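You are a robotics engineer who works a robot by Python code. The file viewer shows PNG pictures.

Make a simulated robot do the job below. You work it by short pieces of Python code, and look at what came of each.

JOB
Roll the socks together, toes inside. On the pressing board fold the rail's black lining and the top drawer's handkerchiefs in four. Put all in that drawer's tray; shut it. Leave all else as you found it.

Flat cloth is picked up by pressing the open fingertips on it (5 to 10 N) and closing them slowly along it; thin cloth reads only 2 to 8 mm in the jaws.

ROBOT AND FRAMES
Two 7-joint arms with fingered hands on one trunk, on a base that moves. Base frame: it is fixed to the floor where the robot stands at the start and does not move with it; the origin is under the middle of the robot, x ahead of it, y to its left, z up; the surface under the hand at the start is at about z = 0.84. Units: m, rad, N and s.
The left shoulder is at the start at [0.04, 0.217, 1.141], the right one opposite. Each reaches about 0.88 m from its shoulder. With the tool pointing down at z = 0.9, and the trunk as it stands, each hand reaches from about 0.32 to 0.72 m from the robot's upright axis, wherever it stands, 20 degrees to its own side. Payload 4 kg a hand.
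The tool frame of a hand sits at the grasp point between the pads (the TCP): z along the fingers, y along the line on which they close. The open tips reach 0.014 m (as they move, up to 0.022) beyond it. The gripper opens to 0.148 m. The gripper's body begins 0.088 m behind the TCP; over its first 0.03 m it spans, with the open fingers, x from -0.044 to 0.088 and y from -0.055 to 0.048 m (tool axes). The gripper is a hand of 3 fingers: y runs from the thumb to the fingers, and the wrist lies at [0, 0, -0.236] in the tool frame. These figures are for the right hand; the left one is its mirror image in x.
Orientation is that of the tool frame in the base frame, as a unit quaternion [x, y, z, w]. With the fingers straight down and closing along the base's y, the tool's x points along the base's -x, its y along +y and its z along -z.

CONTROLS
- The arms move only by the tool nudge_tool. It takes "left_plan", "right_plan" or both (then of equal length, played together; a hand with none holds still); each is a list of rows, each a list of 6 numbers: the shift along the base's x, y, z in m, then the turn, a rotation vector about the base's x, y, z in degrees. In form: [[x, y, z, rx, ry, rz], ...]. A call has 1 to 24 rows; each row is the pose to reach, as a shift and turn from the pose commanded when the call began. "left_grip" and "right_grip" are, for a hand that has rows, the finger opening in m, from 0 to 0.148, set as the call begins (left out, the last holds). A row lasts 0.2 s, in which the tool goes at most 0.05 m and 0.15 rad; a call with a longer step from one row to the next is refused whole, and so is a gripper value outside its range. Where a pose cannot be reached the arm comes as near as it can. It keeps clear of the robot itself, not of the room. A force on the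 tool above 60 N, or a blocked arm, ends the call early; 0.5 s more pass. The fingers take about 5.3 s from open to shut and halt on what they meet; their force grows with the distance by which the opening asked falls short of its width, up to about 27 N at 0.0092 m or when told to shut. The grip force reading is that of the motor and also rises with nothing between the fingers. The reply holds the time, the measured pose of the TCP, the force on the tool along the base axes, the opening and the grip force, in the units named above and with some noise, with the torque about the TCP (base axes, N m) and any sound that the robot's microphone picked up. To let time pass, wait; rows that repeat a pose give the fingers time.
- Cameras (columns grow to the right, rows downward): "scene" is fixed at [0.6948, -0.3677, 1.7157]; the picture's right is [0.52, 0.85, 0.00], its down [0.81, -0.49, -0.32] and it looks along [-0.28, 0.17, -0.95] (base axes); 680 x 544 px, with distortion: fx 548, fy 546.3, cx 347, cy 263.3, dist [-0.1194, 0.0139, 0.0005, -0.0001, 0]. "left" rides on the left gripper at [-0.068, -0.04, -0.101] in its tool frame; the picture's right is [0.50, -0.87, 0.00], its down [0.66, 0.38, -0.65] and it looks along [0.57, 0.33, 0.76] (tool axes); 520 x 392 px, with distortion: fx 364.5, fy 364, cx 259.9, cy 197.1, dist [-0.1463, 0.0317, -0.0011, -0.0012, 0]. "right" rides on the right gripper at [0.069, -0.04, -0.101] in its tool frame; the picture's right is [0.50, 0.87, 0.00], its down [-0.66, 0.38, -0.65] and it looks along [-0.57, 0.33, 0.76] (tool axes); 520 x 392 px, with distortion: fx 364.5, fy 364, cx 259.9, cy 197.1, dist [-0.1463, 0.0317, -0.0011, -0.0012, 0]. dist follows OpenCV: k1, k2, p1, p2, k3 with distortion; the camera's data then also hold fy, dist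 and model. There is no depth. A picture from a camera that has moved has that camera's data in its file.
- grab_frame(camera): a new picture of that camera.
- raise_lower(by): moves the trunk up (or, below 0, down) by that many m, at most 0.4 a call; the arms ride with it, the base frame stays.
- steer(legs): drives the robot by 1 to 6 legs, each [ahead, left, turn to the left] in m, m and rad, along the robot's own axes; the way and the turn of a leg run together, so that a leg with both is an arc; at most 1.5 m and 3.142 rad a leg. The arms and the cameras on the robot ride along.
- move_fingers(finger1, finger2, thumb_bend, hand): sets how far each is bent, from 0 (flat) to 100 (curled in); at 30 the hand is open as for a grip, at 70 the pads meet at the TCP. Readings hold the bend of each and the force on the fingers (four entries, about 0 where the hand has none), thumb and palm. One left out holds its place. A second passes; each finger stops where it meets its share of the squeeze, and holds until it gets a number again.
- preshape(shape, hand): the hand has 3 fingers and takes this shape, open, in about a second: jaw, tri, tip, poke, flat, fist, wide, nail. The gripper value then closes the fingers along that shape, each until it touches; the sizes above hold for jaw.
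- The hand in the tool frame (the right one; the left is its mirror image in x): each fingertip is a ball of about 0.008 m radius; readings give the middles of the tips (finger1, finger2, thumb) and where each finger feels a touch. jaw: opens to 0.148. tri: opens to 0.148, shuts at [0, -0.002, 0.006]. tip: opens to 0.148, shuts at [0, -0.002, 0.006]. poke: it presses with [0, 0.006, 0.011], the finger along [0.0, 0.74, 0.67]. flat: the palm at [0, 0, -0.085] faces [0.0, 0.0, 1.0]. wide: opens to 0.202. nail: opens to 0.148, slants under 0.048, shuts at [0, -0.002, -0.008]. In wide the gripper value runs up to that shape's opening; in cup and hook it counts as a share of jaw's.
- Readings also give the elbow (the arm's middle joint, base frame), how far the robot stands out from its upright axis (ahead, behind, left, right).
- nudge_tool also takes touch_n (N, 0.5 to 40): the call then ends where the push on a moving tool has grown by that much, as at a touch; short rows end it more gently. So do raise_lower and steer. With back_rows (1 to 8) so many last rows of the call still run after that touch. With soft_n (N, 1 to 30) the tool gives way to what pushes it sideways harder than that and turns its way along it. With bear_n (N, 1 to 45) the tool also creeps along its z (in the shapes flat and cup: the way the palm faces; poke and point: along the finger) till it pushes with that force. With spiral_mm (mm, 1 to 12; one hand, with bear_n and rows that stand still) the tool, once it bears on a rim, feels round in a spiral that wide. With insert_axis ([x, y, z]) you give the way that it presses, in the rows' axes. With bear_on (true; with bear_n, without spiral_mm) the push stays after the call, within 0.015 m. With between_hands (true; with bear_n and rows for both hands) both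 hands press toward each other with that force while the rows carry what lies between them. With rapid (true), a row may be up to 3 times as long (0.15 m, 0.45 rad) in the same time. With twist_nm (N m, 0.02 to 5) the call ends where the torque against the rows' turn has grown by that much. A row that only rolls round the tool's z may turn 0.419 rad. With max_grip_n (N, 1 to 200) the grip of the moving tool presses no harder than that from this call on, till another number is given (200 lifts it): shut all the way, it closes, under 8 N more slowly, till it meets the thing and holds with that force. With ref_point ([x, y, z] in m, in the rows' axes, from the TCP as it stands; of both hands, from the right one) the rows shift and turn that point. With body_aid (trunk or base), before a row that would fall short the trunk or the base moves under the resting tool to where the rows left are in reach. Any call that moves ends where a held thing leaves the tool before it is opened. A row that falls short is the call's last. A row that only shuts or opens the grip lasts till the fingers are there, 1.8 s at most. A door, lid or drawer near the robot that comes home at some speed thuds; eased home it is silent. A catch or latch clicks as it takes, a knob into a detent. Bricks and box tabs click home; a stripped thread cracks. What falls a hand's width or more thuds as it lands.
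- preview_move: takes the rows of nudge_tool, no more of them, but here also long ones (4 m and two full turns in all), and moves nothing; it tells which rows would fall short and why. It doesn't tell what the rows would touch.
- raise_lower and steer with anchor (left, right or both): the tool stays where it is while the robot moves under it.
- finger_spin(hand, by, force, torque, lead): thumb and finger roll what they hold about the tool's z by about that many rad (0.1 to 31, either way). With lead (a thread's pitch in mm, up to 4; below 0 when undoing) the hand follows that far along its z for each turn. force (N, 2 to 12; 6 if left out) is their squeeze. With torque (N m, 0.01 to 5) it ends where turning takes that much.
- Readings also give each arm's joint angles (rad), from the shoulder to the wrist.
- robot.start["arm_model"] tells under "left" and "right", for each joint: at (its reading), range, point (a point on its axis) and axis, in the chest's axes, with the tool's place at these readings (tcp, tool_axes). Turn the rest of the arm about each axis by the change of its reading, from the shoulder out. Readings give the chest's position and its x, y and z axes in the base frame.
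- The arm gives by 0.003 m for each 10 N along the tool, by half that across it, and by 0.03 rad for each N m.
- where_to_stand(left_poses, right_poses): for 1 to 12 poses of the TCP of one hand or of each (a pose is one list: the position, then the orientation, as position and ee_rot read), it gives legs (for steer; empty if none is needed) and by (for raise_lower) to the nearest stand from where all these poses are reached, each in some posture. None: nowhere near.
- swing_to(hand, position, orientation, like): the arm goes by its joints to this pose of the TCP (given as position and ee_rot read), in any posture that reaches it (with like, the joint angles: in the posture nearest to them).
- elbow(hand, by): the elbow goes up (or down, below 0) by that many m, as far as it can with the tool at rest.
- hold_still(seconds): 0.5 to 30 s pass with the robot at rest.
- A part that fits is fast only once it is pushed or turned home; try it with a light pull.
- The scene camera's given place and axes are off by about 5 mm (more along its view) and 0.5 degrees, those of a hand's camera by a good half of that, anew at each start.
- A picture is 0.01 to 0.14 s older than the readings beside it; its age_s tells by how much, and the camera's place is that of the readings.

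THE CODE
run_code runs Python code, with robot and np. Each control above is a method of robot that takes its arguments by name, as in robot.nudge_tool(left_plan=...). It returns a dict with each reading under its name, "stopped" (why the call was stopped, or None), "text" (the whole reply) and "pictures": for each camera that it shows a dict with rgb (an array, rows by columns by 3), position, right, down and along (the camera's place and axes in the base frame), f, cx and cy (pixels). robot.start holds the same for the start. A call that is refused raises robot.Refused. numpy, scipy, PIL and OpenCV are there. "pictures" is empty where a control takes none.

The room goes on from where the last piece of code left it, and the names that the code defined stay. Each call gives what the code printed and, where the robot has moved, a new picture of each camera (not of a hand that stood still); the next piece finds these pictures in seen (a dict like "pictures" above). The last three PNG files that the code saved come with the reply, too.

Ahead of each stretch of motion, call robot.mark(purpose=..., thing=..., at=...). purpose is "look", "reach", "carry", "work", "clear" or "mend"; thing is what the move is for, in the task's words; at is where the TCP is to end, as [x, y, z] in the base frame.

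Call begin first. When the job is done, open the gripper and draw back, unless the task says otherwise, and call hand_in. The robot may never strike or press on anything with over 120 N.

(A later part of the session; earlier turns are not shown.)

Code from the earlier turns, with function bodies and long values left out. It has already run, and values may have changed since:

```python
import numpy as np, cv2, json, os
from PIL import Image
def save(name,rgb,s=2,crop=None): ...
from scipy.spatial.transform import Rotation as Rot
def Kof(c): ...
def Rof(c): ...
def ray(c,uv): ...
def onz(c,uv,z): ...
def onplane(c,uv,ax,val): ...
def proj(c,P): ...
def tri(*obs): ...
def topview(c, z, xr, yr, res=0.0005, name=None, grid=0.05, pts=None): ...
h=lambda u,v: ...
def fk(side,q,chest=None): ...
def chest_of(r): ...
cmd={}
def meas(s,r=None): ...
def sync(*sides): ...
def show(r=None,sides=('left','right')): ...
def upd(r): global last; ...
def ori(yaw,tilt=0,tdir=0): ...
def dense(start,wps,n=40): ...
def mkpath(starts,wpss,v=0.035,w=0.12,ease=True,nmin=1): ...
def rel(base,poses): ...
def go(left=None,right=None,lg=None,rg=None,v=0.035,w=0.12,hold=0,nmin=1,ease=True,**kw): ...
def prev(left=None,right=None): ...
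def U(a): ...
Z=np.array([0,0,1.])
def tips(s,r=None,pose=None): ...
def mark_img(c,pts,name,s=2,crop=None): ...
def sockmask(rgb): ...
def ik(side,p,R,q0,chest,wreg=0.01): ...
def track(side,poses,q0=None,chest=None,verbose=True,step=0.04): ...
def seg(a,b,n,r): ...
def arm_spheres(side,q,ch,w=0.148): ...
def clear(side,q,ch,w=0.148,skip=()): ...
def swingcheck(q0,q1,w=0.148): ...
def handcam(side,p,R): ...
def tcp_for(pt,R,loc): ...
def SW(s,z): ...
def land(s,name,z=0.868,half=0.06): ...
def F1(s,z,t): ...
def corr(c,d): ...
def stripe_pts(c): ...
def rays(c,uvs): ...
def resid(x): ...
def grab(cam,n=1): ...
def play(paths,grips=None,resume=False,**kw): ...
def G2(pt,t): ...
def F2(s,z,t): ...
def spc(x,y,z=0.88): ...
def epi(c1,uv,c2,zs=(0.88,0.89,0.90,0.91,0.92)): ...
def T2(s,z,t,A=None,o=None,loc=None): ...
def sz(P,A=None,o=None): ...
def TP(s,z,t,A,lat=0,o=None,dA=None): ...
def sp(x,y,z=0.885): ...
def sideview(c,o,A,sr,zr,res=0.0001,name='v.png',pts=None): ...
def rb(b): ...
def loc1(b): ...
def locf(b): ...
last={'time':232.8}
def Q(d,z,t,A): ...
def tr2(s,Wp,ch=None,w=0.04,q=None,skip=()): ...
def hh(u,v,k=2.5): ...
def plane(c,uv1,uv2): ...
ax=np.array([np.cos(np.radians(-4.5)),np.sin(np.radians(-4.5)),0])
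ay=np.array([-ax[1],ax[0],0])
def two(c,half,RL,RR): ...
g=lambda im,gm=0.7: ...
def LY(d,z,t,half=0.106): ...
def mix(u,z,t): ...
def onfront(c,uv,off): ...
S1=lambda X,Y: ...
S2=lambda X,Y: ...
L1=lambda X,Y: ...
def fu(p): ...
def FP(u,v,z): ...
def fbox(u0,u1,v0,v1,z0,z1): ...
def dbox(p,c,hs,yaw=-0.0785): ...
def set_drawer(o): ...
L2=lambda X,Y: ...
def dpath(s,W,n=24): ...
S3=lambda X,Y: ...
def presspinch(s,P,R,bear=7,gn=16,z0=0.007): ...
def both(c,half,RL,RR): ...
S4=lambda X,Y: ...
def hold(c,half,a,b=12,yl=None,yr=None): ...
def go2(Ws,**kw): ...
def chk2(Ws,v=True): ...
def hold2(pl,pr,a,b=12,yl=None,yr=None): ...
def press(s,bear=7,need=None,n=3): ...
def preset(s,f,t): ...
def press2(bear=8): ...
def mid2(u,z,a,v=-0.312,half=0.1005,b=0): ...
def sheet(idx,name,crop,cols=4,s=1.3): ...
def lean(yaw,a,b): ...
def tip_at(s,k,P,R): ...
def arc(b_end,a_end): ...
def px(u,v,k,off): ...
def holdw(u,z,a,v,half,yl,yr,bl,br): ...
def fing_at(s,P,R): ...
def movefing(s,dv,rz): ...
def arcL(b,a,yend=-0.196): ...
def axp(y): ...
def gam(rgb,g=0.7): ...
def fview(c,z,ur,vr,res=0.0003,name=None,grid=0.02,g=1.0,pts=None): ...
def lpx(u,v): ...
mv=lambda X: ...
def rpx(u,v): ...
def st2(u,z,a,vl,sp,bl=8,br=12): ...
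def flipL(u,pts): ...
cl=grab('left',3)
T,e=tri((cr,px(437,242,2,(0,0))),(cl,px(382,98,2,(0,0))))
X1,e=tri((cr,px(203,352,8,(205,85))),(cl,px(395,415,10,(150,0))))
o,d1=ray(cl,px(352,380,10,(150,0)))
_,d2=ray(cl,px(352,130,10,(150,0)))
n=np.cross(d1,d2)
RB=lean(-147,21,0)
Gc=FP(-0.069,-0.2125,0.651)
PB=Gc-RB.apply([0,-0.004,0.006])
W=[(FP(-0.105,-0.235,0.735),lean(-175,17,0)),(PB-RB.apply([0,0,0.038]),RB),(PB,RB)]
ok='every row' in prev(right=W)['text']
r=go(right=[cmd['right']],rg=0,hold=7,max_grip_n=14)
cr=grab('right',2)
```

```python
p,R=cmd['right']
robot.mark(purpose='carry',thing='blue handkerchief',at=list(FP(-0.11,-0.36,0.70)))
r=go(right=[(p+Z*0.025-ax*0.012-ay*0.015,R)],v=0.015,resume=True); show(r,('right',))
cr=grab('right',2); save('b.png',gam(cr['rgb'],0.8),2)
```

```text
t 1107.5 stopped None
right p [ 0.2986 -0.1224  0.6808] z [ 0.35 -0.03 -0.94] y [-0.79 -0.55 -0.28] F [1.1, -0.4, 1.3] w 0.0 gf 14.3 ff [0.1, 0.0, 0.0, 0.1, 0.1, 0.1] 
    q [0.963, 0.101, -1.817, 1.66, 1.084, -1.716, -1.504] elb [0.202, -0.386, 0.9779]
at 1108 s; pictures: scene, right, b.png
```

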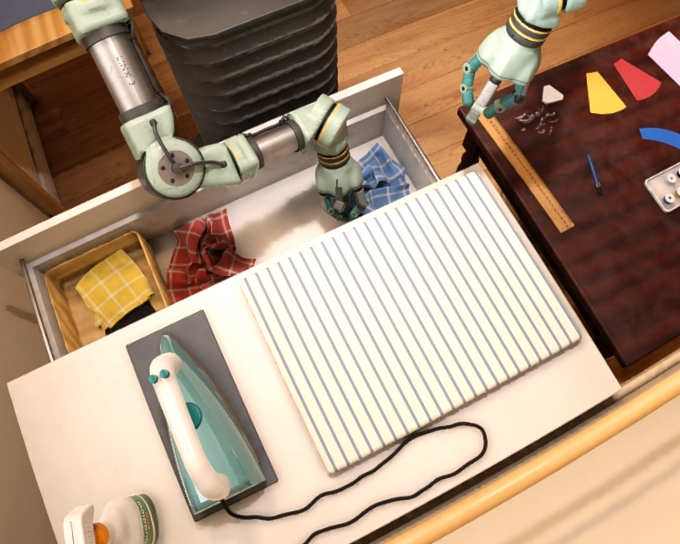

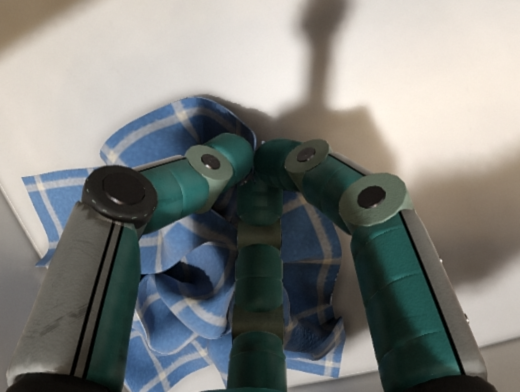

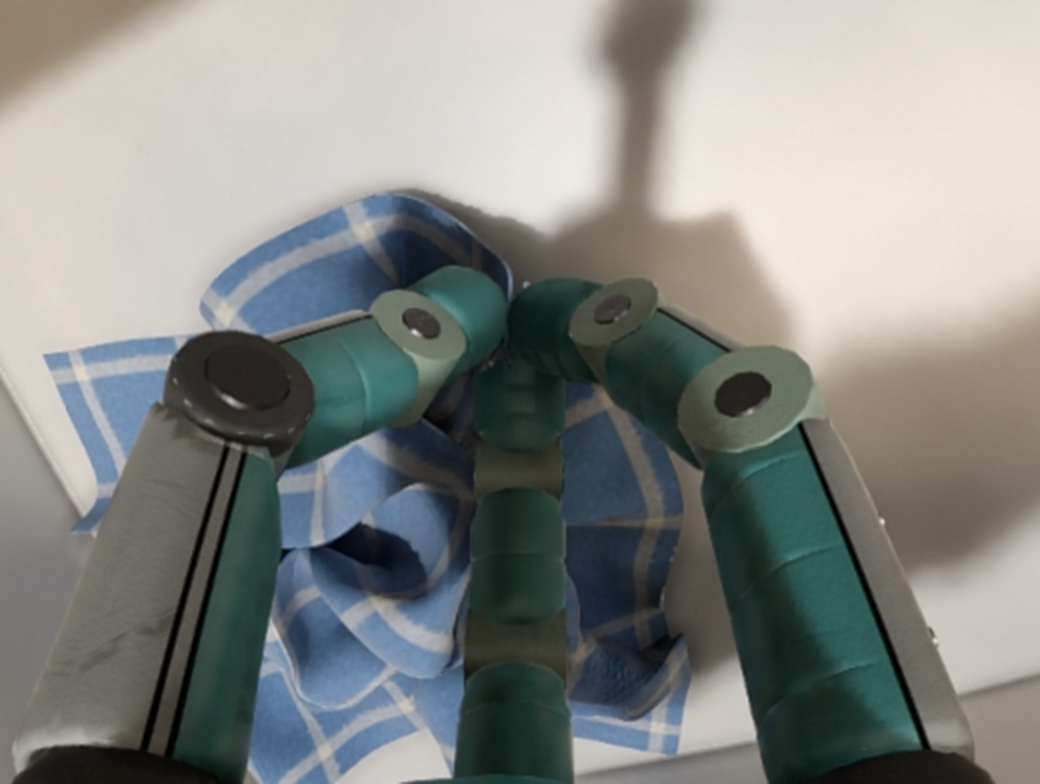

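```python
print(np.round(fu(onz(cr,px(45,353,2,(0,0)),0.629)),4))
WR=[(FP(-0.098,-0.30,0.692),lean(-165,14,0)),(FP(-0.108,-0.40,0.695),lean(-184.5,8,-5))]
WL=[(FP(-0.075,-0.09,0.93),lean(232,4,8)),(FP(-0.10,-0.15,0.84),lean(226,4,3))]
ok='every row' in prev(left=WL,right=WR)['text']; tr2('right',WR,w=0); tr2('left',WL,w=0.04)
if ok:
    r=go(left=WL,right=WR,lg=0.04,v=0.022,w=0.1,resume=True); show(r)
    cl=grab('left',3); save('b.png',gam(cl['rgb'],0.8),2)
    fview(cl,0.630,(-0.22,0.02),(-0.32,-0.05),res=0.0003,name='c.png',g=0.8,pts=tips('left'))
```

```text
[-0.0491 -0.0816  0.629 ]
every row is in reach
left fingertips at the last pose, as now bent (base frame): [[0.269, -0.035, 0.825], [0.297, -0.06, 0.828], [0.305, -0.025, 0.827]]
right fingertips at the last pose, as now bent (base frame): [[0.26, -0.295, 0.687], [0.261, -0.284, 0.687], [0.275, -0.291, 0.689]]
[ 0.28 -0.19  0.69] err 0.000 0.0 q [ 0.96  0.31 -1.74  1.82  1.19 -1.7  -1.31] elb [ 0.19 -0.46  0.99] wr [ 0.22 -0.19  0.92]
       [('top', 0.043), ('dfloor', 0.049), ('board', 0.064)]
[ 0.26 -0.29  0.7 ] err 0.000 0.0 q [ 0.92  0.63 -1.63  1.94  1.21 -1.49 -1.28] elb [ 0.14 -0.56  1.  ] wr [ 0.23 -0.31  0.93]
       [('dfloor', 0.052), ('top', 0.062), ('panel', 0.082)]
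[0.32 0.02 0.93] err 0.000 0.0 q [ 1.53  0.86 -1.63  2.15 -2.16  1.63  1.8 ] elb [0.22 0.32 1.18] wr [0.31 0.05 1.16]
       [('board', 0.088), ('top', 0.091), ('dleft', 0.155)]
[ 0.29 -0.04  0.84] err 0.000 0.0 q [ 1.38  0.63 -1.76  2.14 -2.42  1.62  1.97] elb [0.26 0.25 1.13] wr [ 0.28 -0.03  1.07]
       [('top', 0.067), ('board', 0.077), ('dleft', 0.095)]
t 1111.3 stopped None
left p [ 0.2898 -0.0409  0.8333] z [ 0.06 -0.06 -1.  ] y [-0.69 -0.72 -0.  ] F [0.2, -0.6, 0.6] w 0.0392 gf 0.0 ff [0.0, 0.1, 0.1, 0.0, 0.0, 0.0] 
    q [1.379, 0.637, -1.773, 2.155, -2.431, 1.606, 1.981] elb [0.26, 0.246, 1.127]
right p [ 0.2638 -0.2906  0.6951] z [ 0.14  0.07 -0.99] y [-0.99  0.08 -0.13] F [0.2, -1.0, 0.5] w 0.0 gf 14.0 ff [0.0, 0.1, 0.0, 0.1, 0.0, 0.1] 
    q [0.929, 0.623, -1.642, 1.95, 1.222, -1.511, -1.258] elb [0.141, -0.562, 1.003]
at 1111 s; pictures: scene, right, left, b.png, c.png
```

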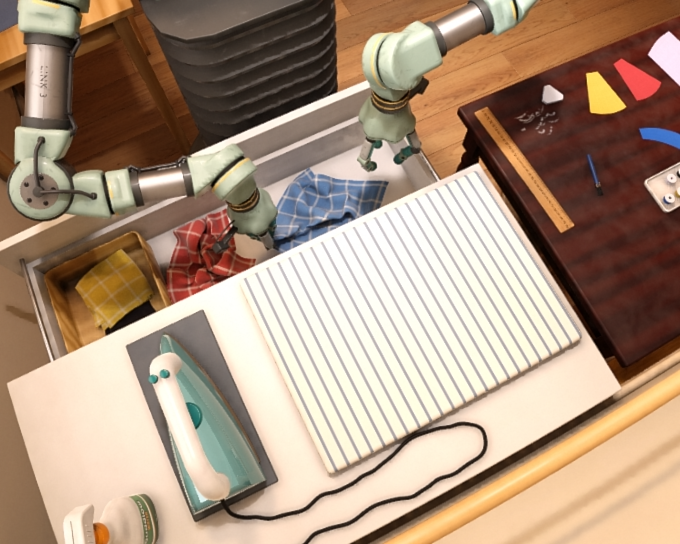

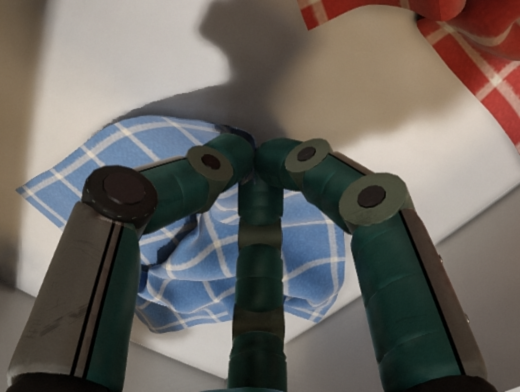

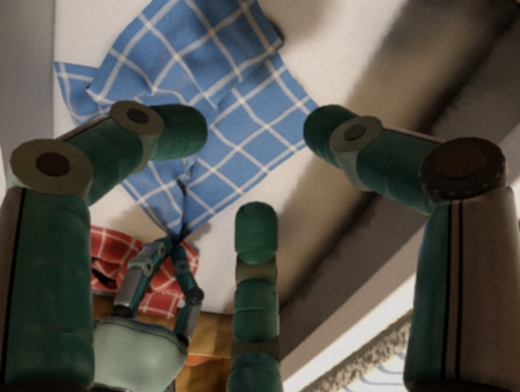

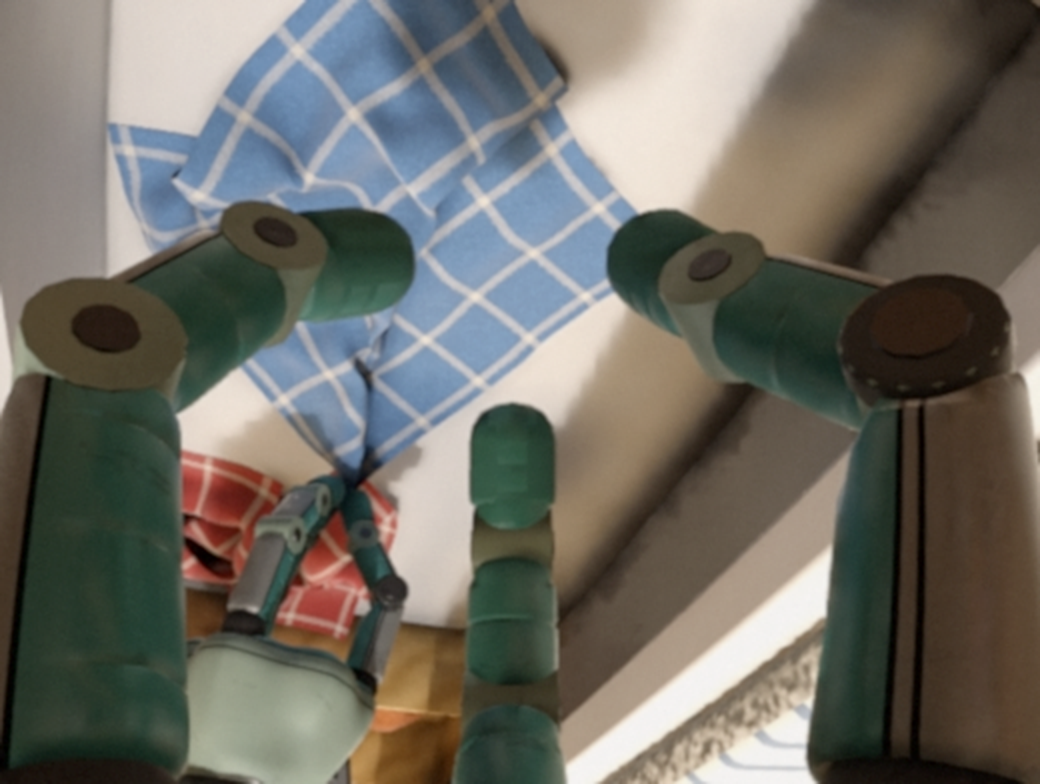

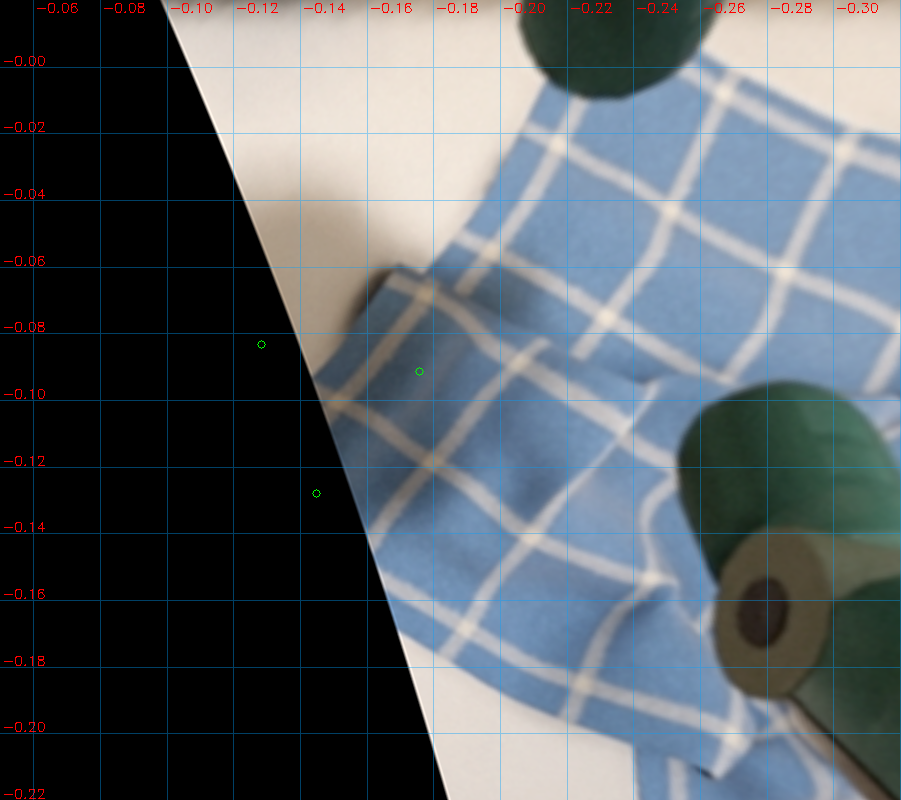

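```python
RL=ori(185,58,95)
WR=[(FP(-0.125,-0.385,0.80),lean(-184.5,6,-5)),(FP(-0.13,-0.37,0.92),lean(-180,4,-8)),(FP(-0.125,-0.35,1.04),lean(-175,3,-10))]
WL=[(FP(-0.10,-0.145,0.85),ori(215,15,95)),(FP(-0.10,-0.14,0.855),ori(200,36,95)),(FP(-0.10,-0.15,0.85),RL)]
ok='every row' in prev(left=WL,right=WR)['text']; tr2('right',WR,w=0); tr2('left',WL,w=0.03)
if ok:
    robot.mark(purpose='carry',thing='blue handkerchief',at=list(WR[-1][0]))
    r=go(left=WL,right=WR,lg=0.03,v=0.026,w=0.1,resume=True,hold=3); show(r)
    cl=grab('left',3); Image.fromarray(gam(cl['rgb'],0.8)).resize((1040,784),Image.LANCZOS).rotate(180).save('c.png')
    cr=grab('right',2); save('b.png',gam(cr['rgb'],0.8),2)
    c=grab('scene',3); save('a.png',c['rgb'],4,(200,80,440,300))
```

```text
every row is in reach
left fingertips at the last pose, as now bent (base frame): [[0.276, -0.033, 0.819], [0.278, -0.059, 0.86], [0.319, -0.042, 0.84]]
right fingertips at the last pose, as now bent (base frame): [[0.247, -0.244, 1.032], [0.247, -0.234, 1.032], [0.262, -0.237, 1.034]]
[ 0.25 -0.27  0.8 ] err 0.000 0.0 q [ 1.16  0.63 -1.65  2.19  1.52 -1.7  -1.03] elb [ 0.18 -0.57  1.07] wr [ 0.22 -0.29  1.03]
       [('top', 0.074), ('board', 0.091), ('panel', 0.102)]
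[ 0.24 -0.26  0.92] err 0.000 0.0 q [ 1.45  0.63 -1.58  2.31  1.9  -1.74 -1.01] elb [ 0.2  -0.57  1.15] wr [ 0.22 -0.29  1.15]
       [('board', 0.132), ('top', 0.133), ('panel', 0.154)]
[ 0.25 -0.24  1.04] err 0.000 0.0 q [ 1.73  0.59 -1.46  2.24  2.27 -1.77 -1.1 ] elb [ 0.21 -0.56  1.25] wr [ 0.23 -0.28  1.27]
       [('board', 0.21), ('top', 0.217), ('panel', 0.248)]
[ 0.29 -0.04  0.85] err 0.000 0.0 q [ 1.34  0.79 -1.69  2.15 -2.25  1.38  1.7 ] elb [0.23 0.29 1.13] wr [0.29 0.02 1.08]
       [('top', 0.063), ('board', 0.071), ('dleft', 0.103)]
[ 0.29 -0.03  0.86] err 0.000 0.0 q [ 1.19  1.01 -1.61  2.14 -1.99  0.9   1.27] elb [0.17 0.35 1.11] wr [0.28 0.11 1.05]
       [('top', 0.058), ('board', 0.066), ('dleft', 0.101)]
[ 0.29 -0.04  0.85] err 0.000 0.0 q [ 0.84  1.08 -1.39  2.   -1.37  0.57  0.38] elb [0.12 0.37 1.06] wr [0.27 0.16 0.97]
       [('top', 0.053), ('board', 0.063), ('dleft', 0.073)]
t 1115.5 stopped None
left p [ 0.2902 -0.04    0.843 ] z [ 0.08 -0.84 -0.53] y [-1.   -0.09  0.  ] F [1.5, -0.1, 1.0] w 0.0299 gf 0.1 ff [0.0, 0.1, 0.0, 0.0, 0.0, 0.1] 
    q [0.855, 1.082, -1.436, 2.002, -1.332, 0.525, 0.36] elb [0.118, 0.373, 1.068]
right p [ 0.2508 -0.2382  1.0398] z [ 0.06  0.17 -0.98] y [-0.99 -0.08 -0.07] F [-0.4, -0.6, 0.8] w 0.0 gf 13.6 ff [0.0, 0.1, 0.0, 0.0, 0.1, 0.0] 
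    q [1.714, 0.586, -1.447, 2.243, 2.281, -1.789, -1.077] elb [0.209, -0.556, 1.244]
at 1120 s; pictures: scene, right, left, c.png, b.png, a.png
```

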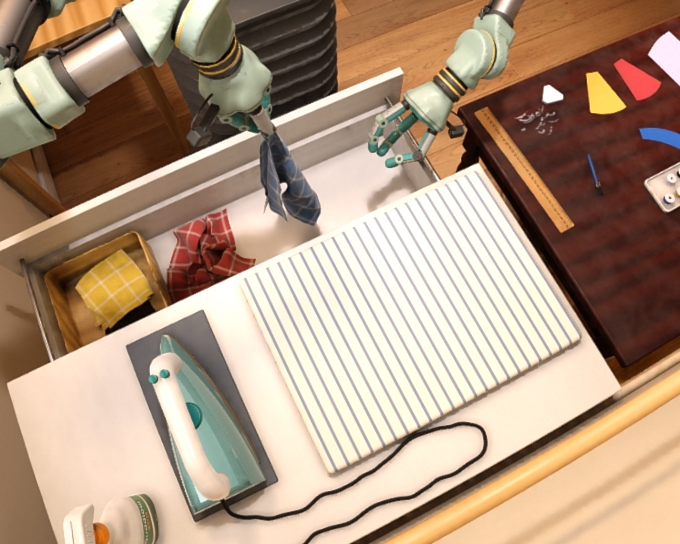

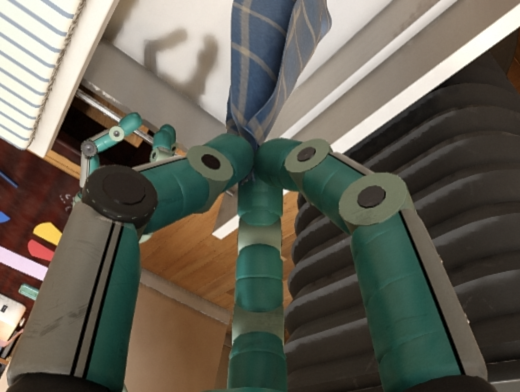

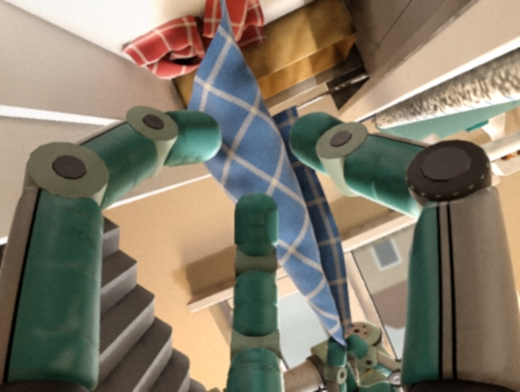

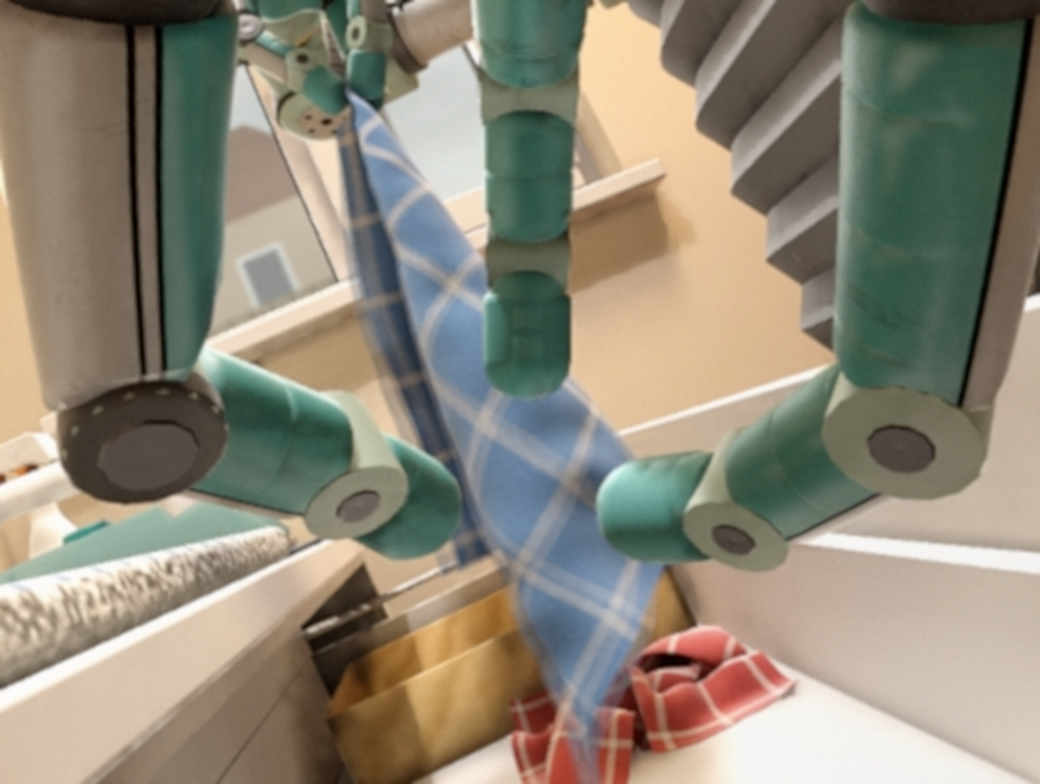

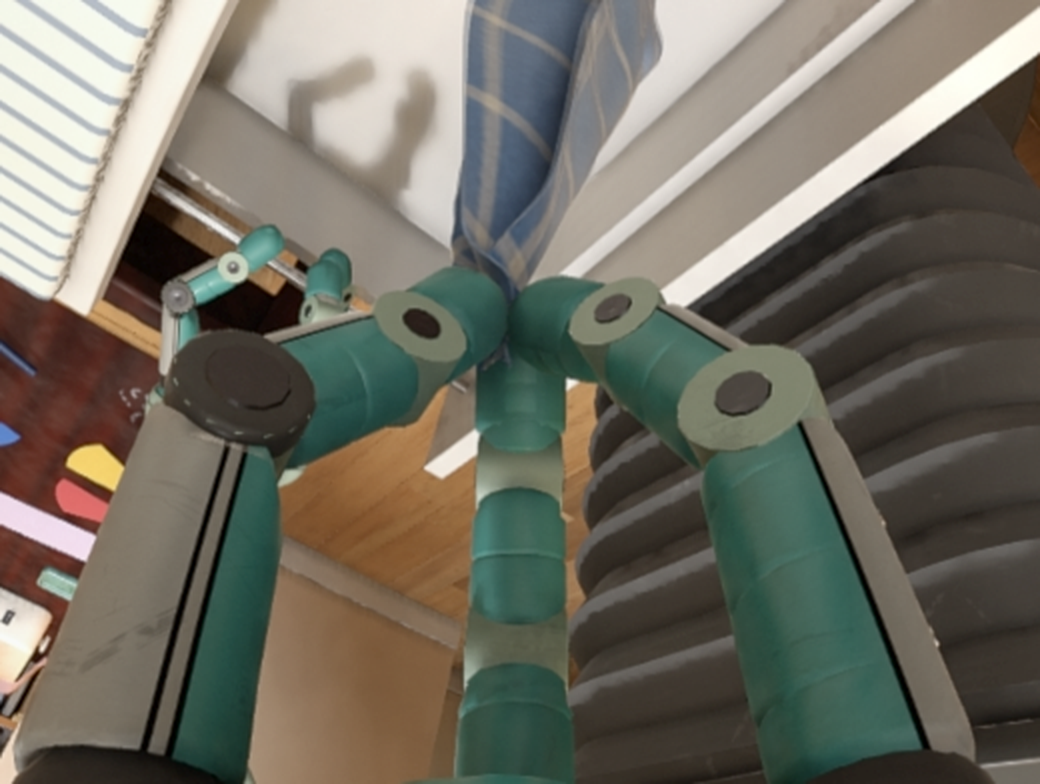

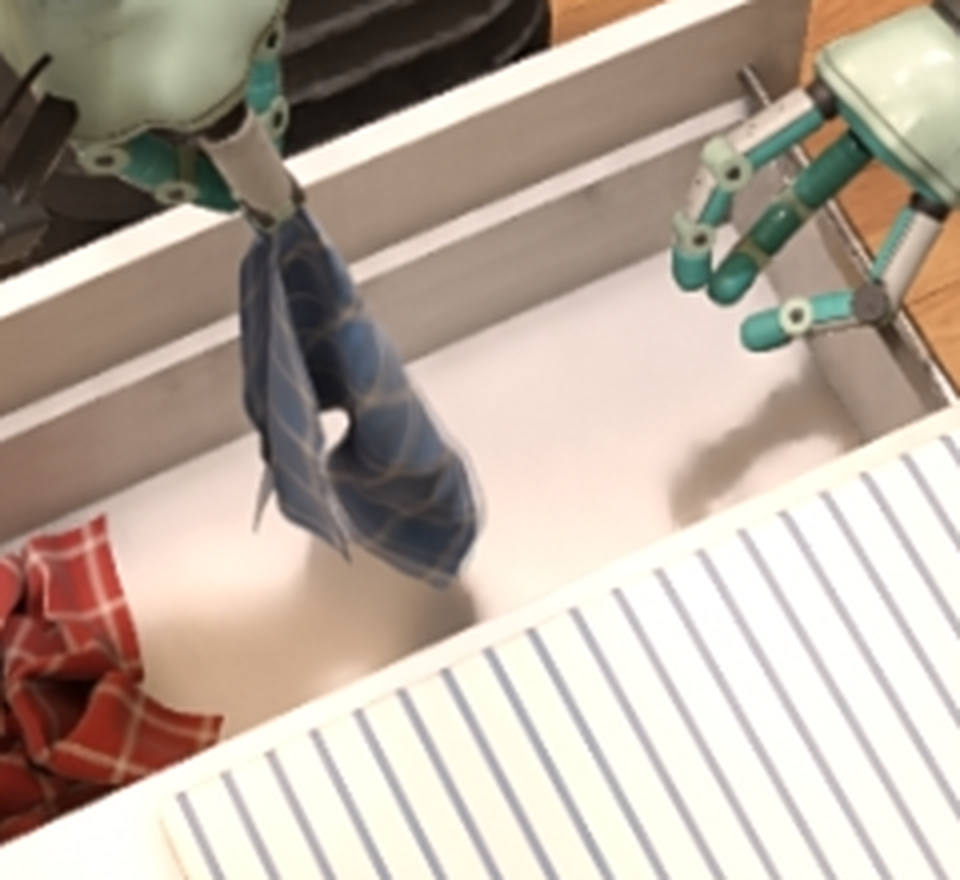

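```python
cl=grab('left',2); c=grab('scene',2); cr=grab('right',1)
Image.fromarray(gam(cl['rgb'],0.8)).crop((190,0,370,360)).resize((540,1080),Image.LANCZOS).rotate(180).save('c.png')
save('a.png',gam(c['rgb'],0.8),8,(245,120,335,235))
print(last['time'],cl.get('age_s'))
```

```text
1115.5 0.047
at 1124 s; pictures: c.png, a.png
```

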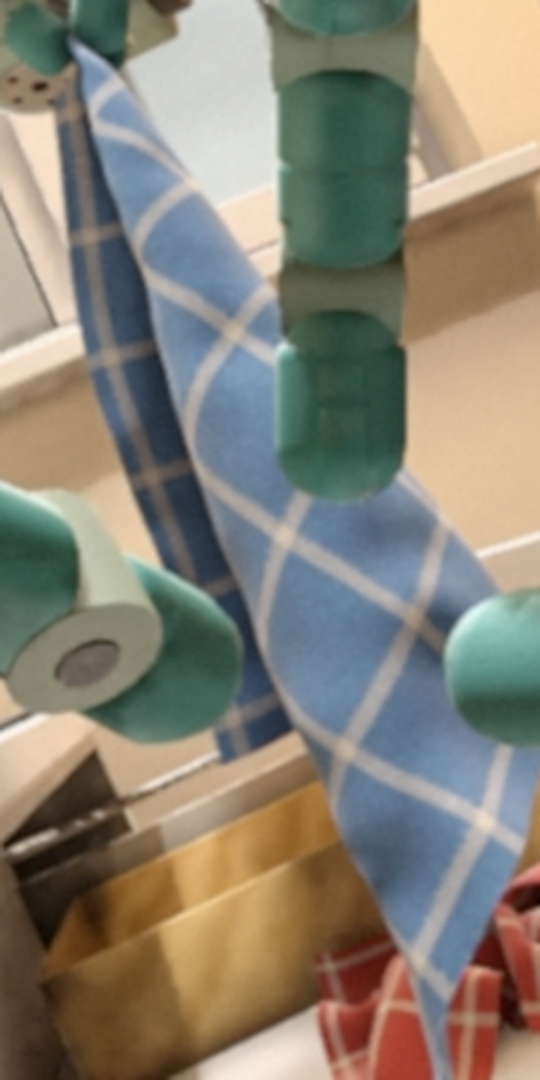

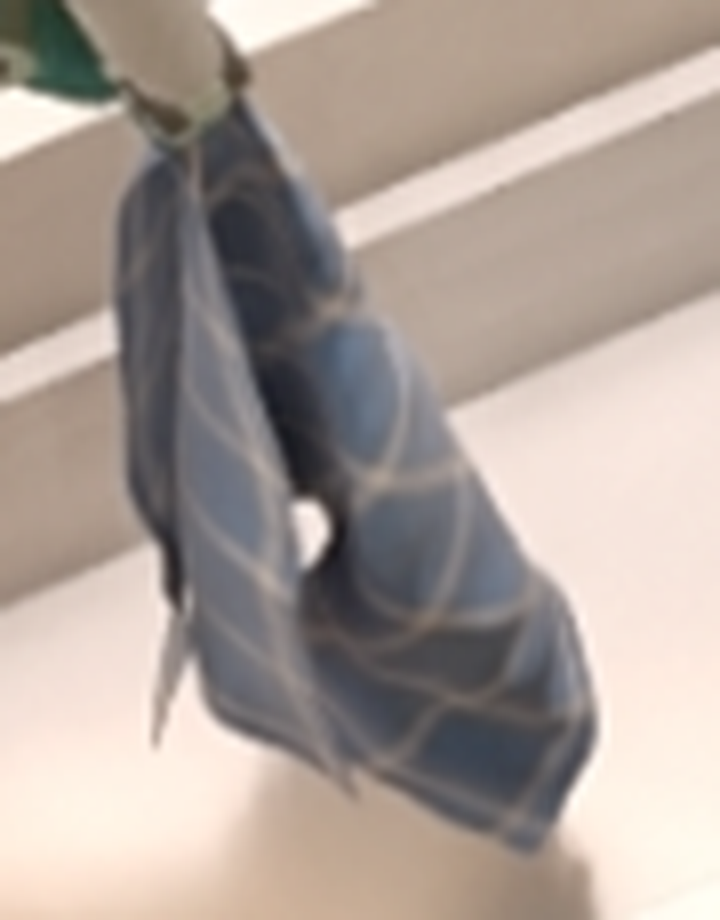

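```python
def l2(u,v): return (190+(540-u)/3-0.5,(1080-v)/3-0.5)
for a,b in [((357,797),(222,762)),((300,655),(195,592)),((275,575),(150,480)),((280,720),(288,712))]:
    p_,e=tri((c,px(*a,8,(245,120))),(cl,l2(*b))); print(p_.round(4),np.round(fu(p_),4),e)
print(meas('right')[0])
```

```text
[ 0.3038 -0.2468  0.8043] [-0.0706 -0.3535  0.8043] [0.0004, 0.0004]
[ 0.2898 -0.2476  0.854 ] [-0.0846 -0.3553  0.854 ] [0.0006, 0.0006]
[ 0.2882 -0.2481  0.891 ] [-0.0861 -0.356   0.891 ] [0.0004, 0.0004]
[ 0.2793 -0.253   0.8083] [-0.0946 -0.3615  0.8083] [0.0002, 0.0002]
[ 0.2508 -0.2382  1.0398]
at 1124 s; pictures: none, as the robot has not moved
```

```python
pm=meas('right')[0]; pR,RR=cmd['right']; rz=Rot.from_euler('z',70,degrees=True); sh=np.array([-0.005,-0.005,0.0])
RR2=lean(-105,3,-8)
FLp=pm+sh+rz.apply(np.array([0.3038,-0.2468,0.8043])-pm); print(FLp,fu(FLp))
RL=ori(183,72,93); zt=RL.apply([0,0,1]); offL=np.array([0,-0.0015,0.007])
G=FLp+Z*0.015+zt*0.008
WL=[(G-zt*0.06+offL,RL)]; WR=[(pR+sh,RR2)]
ok='every row' in prev(left=WL,right=WR)['text']; tr2('right',WR,w=0); tr2('left',WL+[(G,RL)],w=0.03)
if ok:
    robot.mark(purpose='reach',thing='blue handkerchief',at=list(G))
    r=go(left=WL,right=WR,v=0.02,w=0.075,resume=True,hold=2); show(r)
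    cl=grab('left',2); c=grab('scene',2)
    Image.fromarray(gam(cl['rgb'],0.8)).resize((1040,784),Image.LANCZOS).rotate(180).save('c.png')
    save('a.png',gam(c['rgb'],0.8),6,(230,110,380,250))
```

```text
[ 0.272  -0.1963  0.8043] [-0.1063 -0.3056  0.8043]
every row is in reach
left fingertips at the last pose, as now bent (base frame): [[0.258, -0.147, 0.814], [0.259, -0.159, 0.852], [0.292, -0.151, 0.833]]
right fingertips at the last pose, as now bent (base frame): [[0.251, -0.249, 1.032], [0.241, -0.246, 1.031], [0.249, -0.233, 1.034]]
[ 0.24 -0.24  1.04] err 0.000 0.0 q [ 1.54  0.55 -1.24  2.25  2.4  -2.1  -2.11] elb [ 0.22 -0.54  1.2 ] wr [ 0.23 -0.28  1.27]
       [('board', 0.213), ('top', 0.22), ('handle', 0.233)]
[ 0.27 -0.15  0.84] err 0.000 0.0 q [ 0.66  0.83 -1.32  1.93 -1.21  0.41  0.2 ] elb [0.13 0.31 0.99] wr [0.26 0.08 0.92]
       [('top', 0.06), ('dleft', 0.067), ('panel', 0.073)]
[ 0.27 -0.2   0.82] err 0.000 0.0 q [ 0.7   0.68 -1.41  1.83 -1.28  0.32  0.3 ] elb [0.16 0.27 0.97] wr [0.26 0.02 0.89]
       [('dleft', 0.051), ('top', 0.051), ('panel', 0.064)]
t 1131.1 stopped None
left p [ 0.2694 -0.1469  0.835 ] z [ 0.05 -0.95 -0.31] y [-1.   -0.05  0.  ] F [2.2, 0.5, 1.4] w 0.0299 gf 0.2 ff [0.0, 0.0, 0.1, 0.0, 0.0, 0.0] 
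    q [0.649, 0.836, -1.312, 1.932, -1.19, 0.408, 0.171] elb [0.129, 0.315, 0.986]
right p [ 0.245  -0.2443  1.0393] z [ 0.06  0.13 -0.99] y [-0.26 -0.96 -0.14] F [-0.3, -0.7, 0.6] w 0.0 gf 14.1 ff [0.0, 0.0, 0.0, 0.0, 0.0, 0.0] 
    q [1.562, 0.541, -1.244, 2.262, 2.412, -2.101, -2.08] elb [0.221, -0.544, 1.2]
at 1132 s; pictures: scene, right, left, c.png, a.png
```

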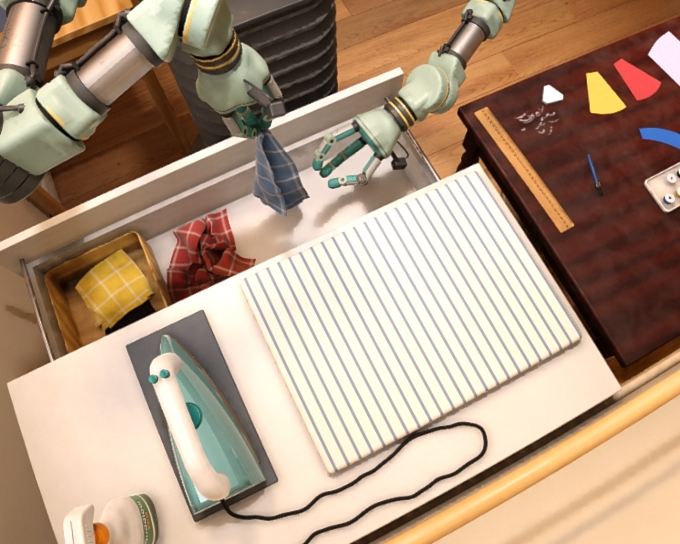

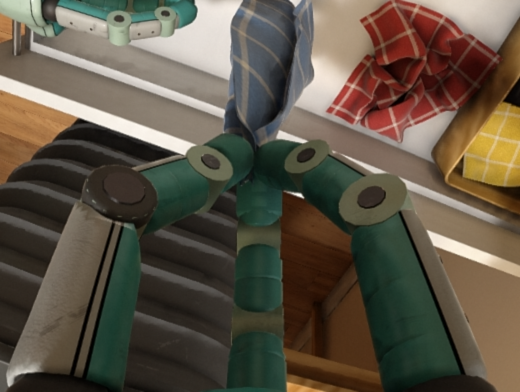

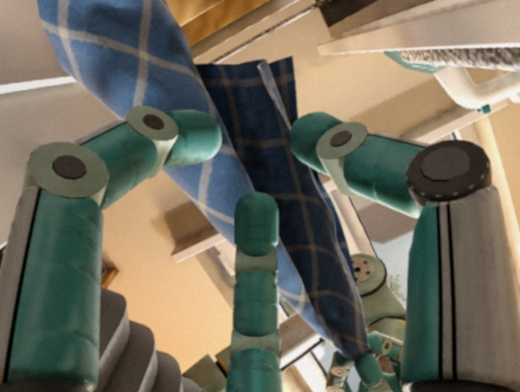

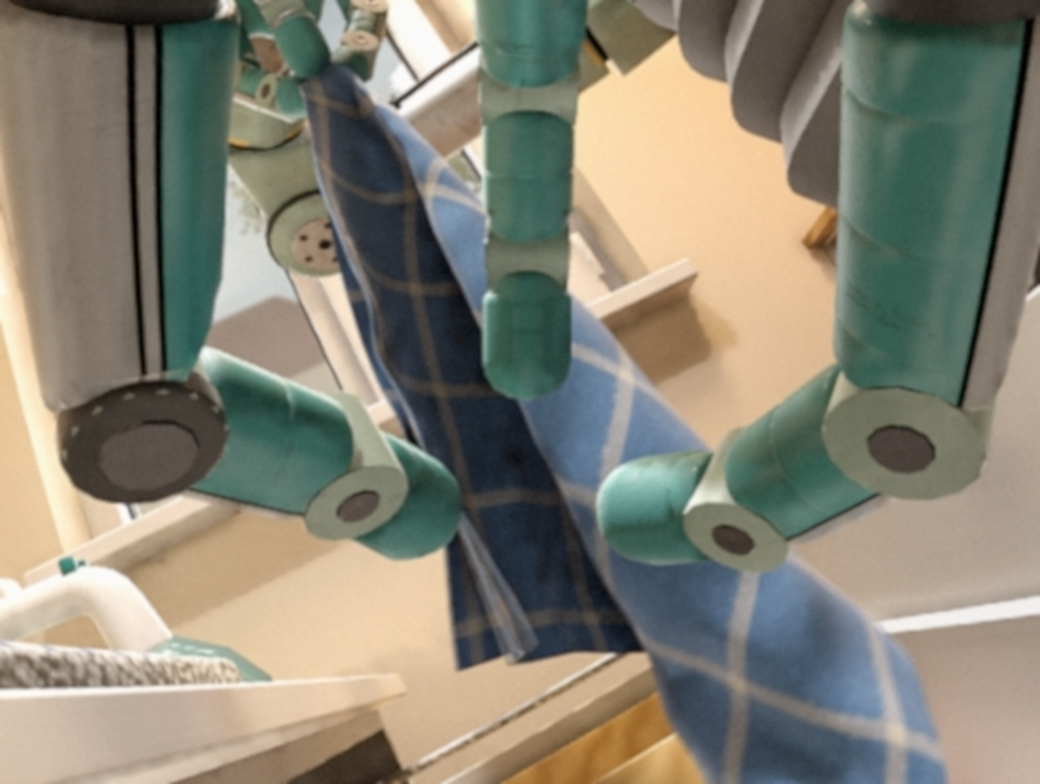

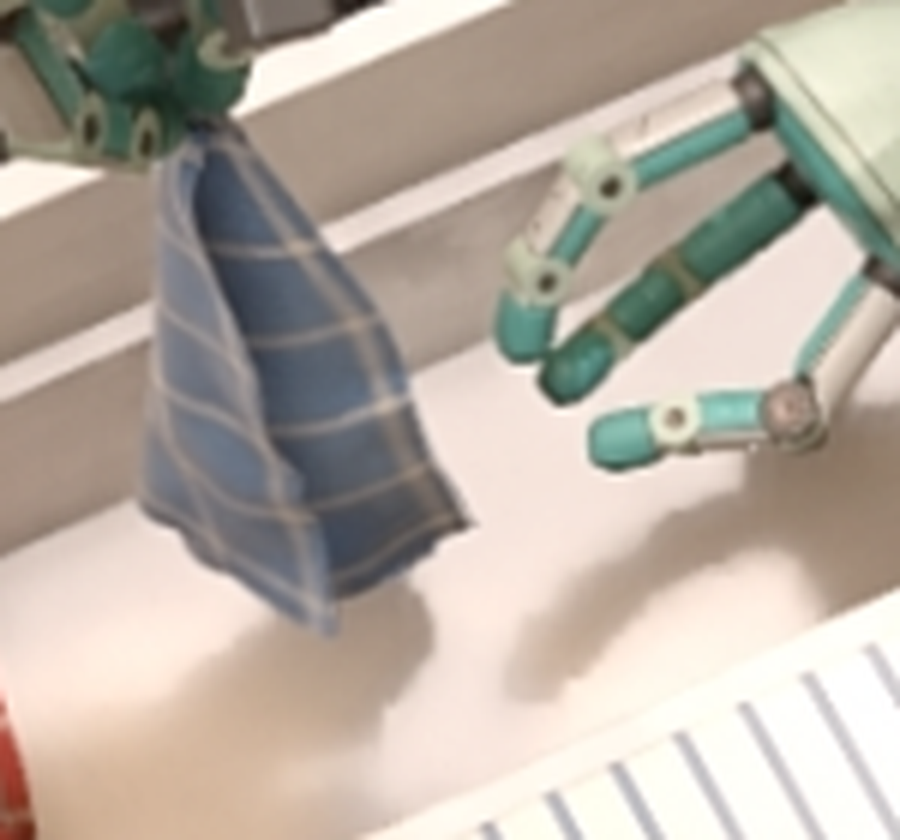

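```python
p_,e=tri((c,px(470,522,6,(230,110))),(cl,rpx(515,661))); print(p_,fu(p_),e)
p2,e=tri((c,px(412,398,6,(230,110))),(cl,rpx(452,505))); print(p2,fu(p2),e)
p3,e=tri((c,px(435,535,6,(230,110))),(cl,rpx(530,647))); print(p3,fu(p3),e)
ims=[]
for i in range(3):
    k=grab('left',1); ims.append(np.array(Image.fromarray(gam(k['rgb'],0.8)).crop((200,20,340,150)).resize((420,390),Image.LANCZOS).rotate(180)))
Image.fromarray(np.hstack(ims)).save('a.png')
```

```text
[ 0.2834 -0.1955  0.8024] [-0.0951 -0.3039  0.8024] [0.0023, 0.0023]
[ 0.2702 -0.2016  0.8472] [-0.1077 -0.311   0.8472] [0.0122, 0.0122]
[ 0.2794 -0.2065  0.8025] [-0.0982 -0.3152  0.8025] [0.0002, 0.0002]
at 1132 s; pictures: a.png
```

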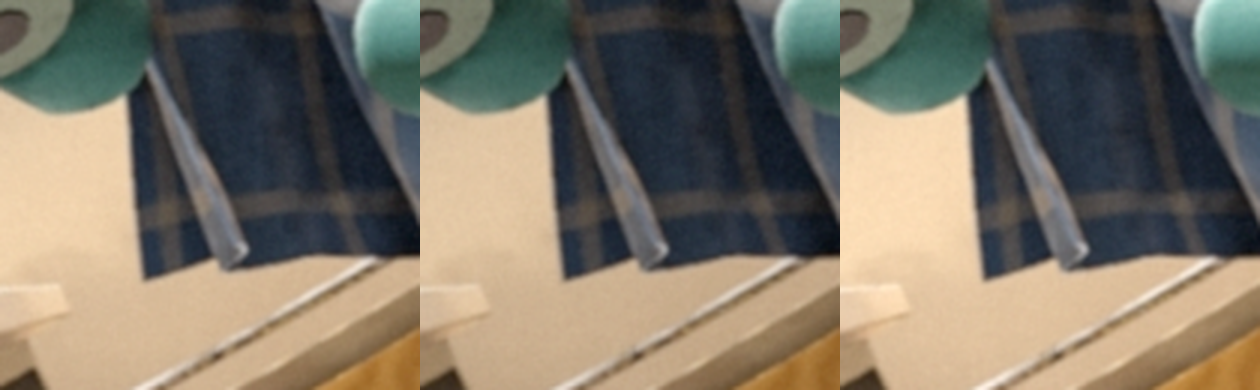

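```python
p_,e=tri((c,px(470,522,6,(230,110))),(cl,rpx(532,646))); print(p_,e)
offL=cmd['left'][0]-meas('left')[0]
Gc=np.array([0.2785,-0.2125,0.8205]); G=Gc-RL.apply([0,-0.003,0.006])
r=go(left=[(G+offL-zt*0.03,RL),(G+offL,RL)],v=0.018,hold=1); show(r,('left',))
cl=grab('left',2); c=grab('scene',2)
Image.fromarray(gam(cl['rgb'],0.8)).resize((1040,784),Image.LANCZOS).rotate(180).save('c.png')
save('a.png',gam(c['rgb'],0.8),6,(230,110,380,250))
```

```text
[ 0.2807 -0.1951  0.8024] [0.0001, 0.0001]
t 1134.0 stopped None
left p [ 0.2749 -0.2071  0.823 ] z [ 0.05 -0.95 -0.31] y [-1.   -0.05  0.  ] F [1.8, 0.7, 1.1] w 0.0299 gf 0.0 ff [0.1, 0.1, 0.0, 0.0, 0.0, 0.0] 
    q [0.764, 0.688, -1.48, 1.864, -1.265, 0.257, 0.356] elb [0.168, 0.269, 0.977]
at 1135 s; pictures: scene, left, c.png, a.png
```

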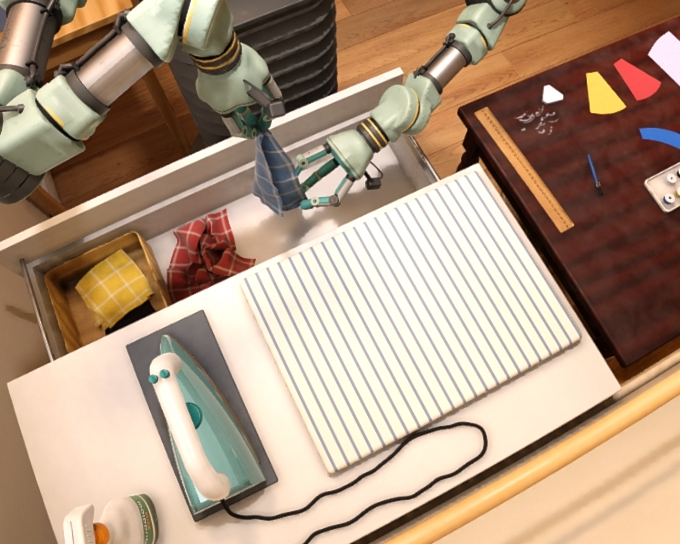

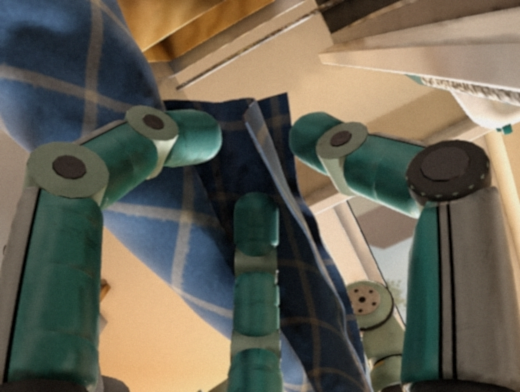

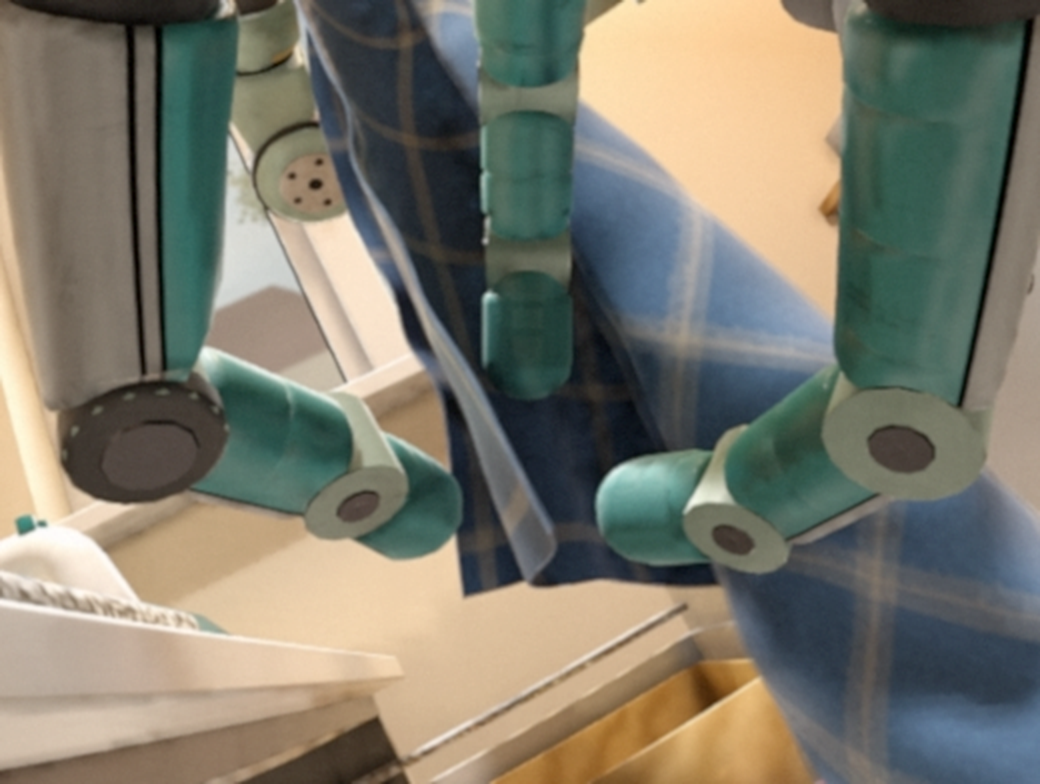

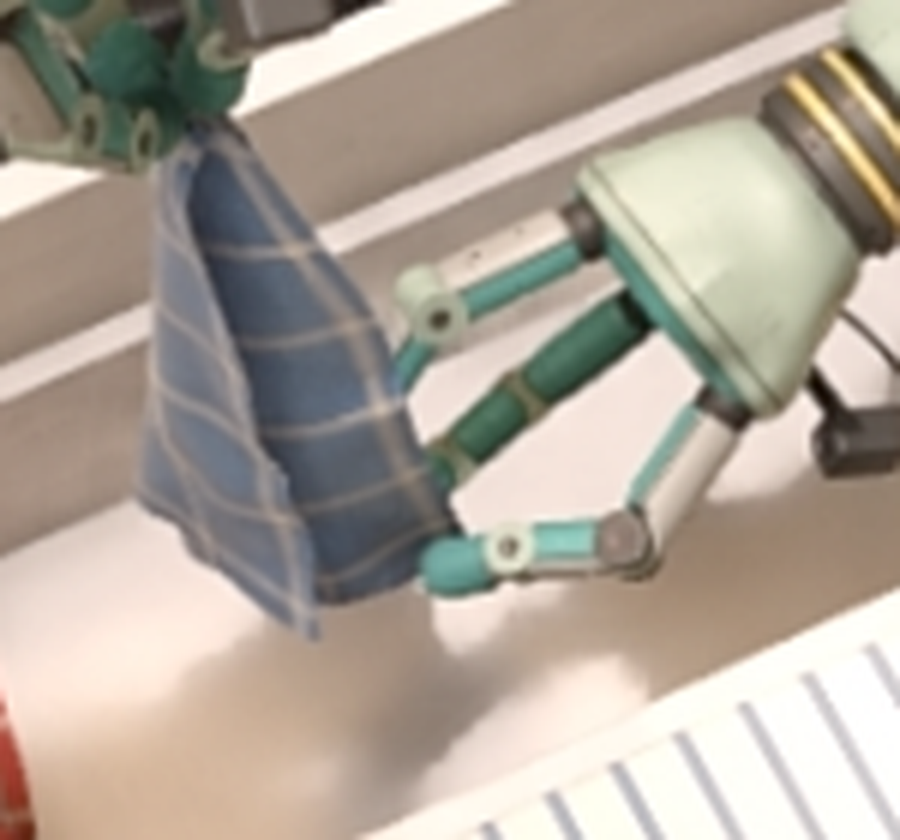

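```python
p,R=cmd['left']
robot.mark(purpose='work',thing='blue handkerchief',at=list(p))
r=go(left=[(p+R.apply([0,0,0.003]),R)],lg=0,hold=8,max_grip_n=14); show(r,('left',))
cl=grab('left',2); c=grab('scene',2)
Image.fromarray(gam(cl['rgb'],0.8)).resize((1040,784),Image.LANCZOS).rotate(180).save('c.png')
save('a.png',gam(c['rgb'],0.8),6,(230,110,380,250))
```

```text
t 1137.3 stopped None
left p [ 0.2755 -0.2094  0.8213] z [ 0.05 -0.95 -0.31] y [-1.   -0.06  0.  ] F [-0.2, 3.7, 2.4] w 0.0 gf 13.5 ff [0.0, 0.0, 0.1, 0.0, 0.0, 0.1] 
    q [0.77, 0.681, -1.489, 1.859, -1.272, 0.244, 0.37] elb [0.17, 0.267, 0.977]
at 1139 s; pictures: scene, left, c.png, a.png
```

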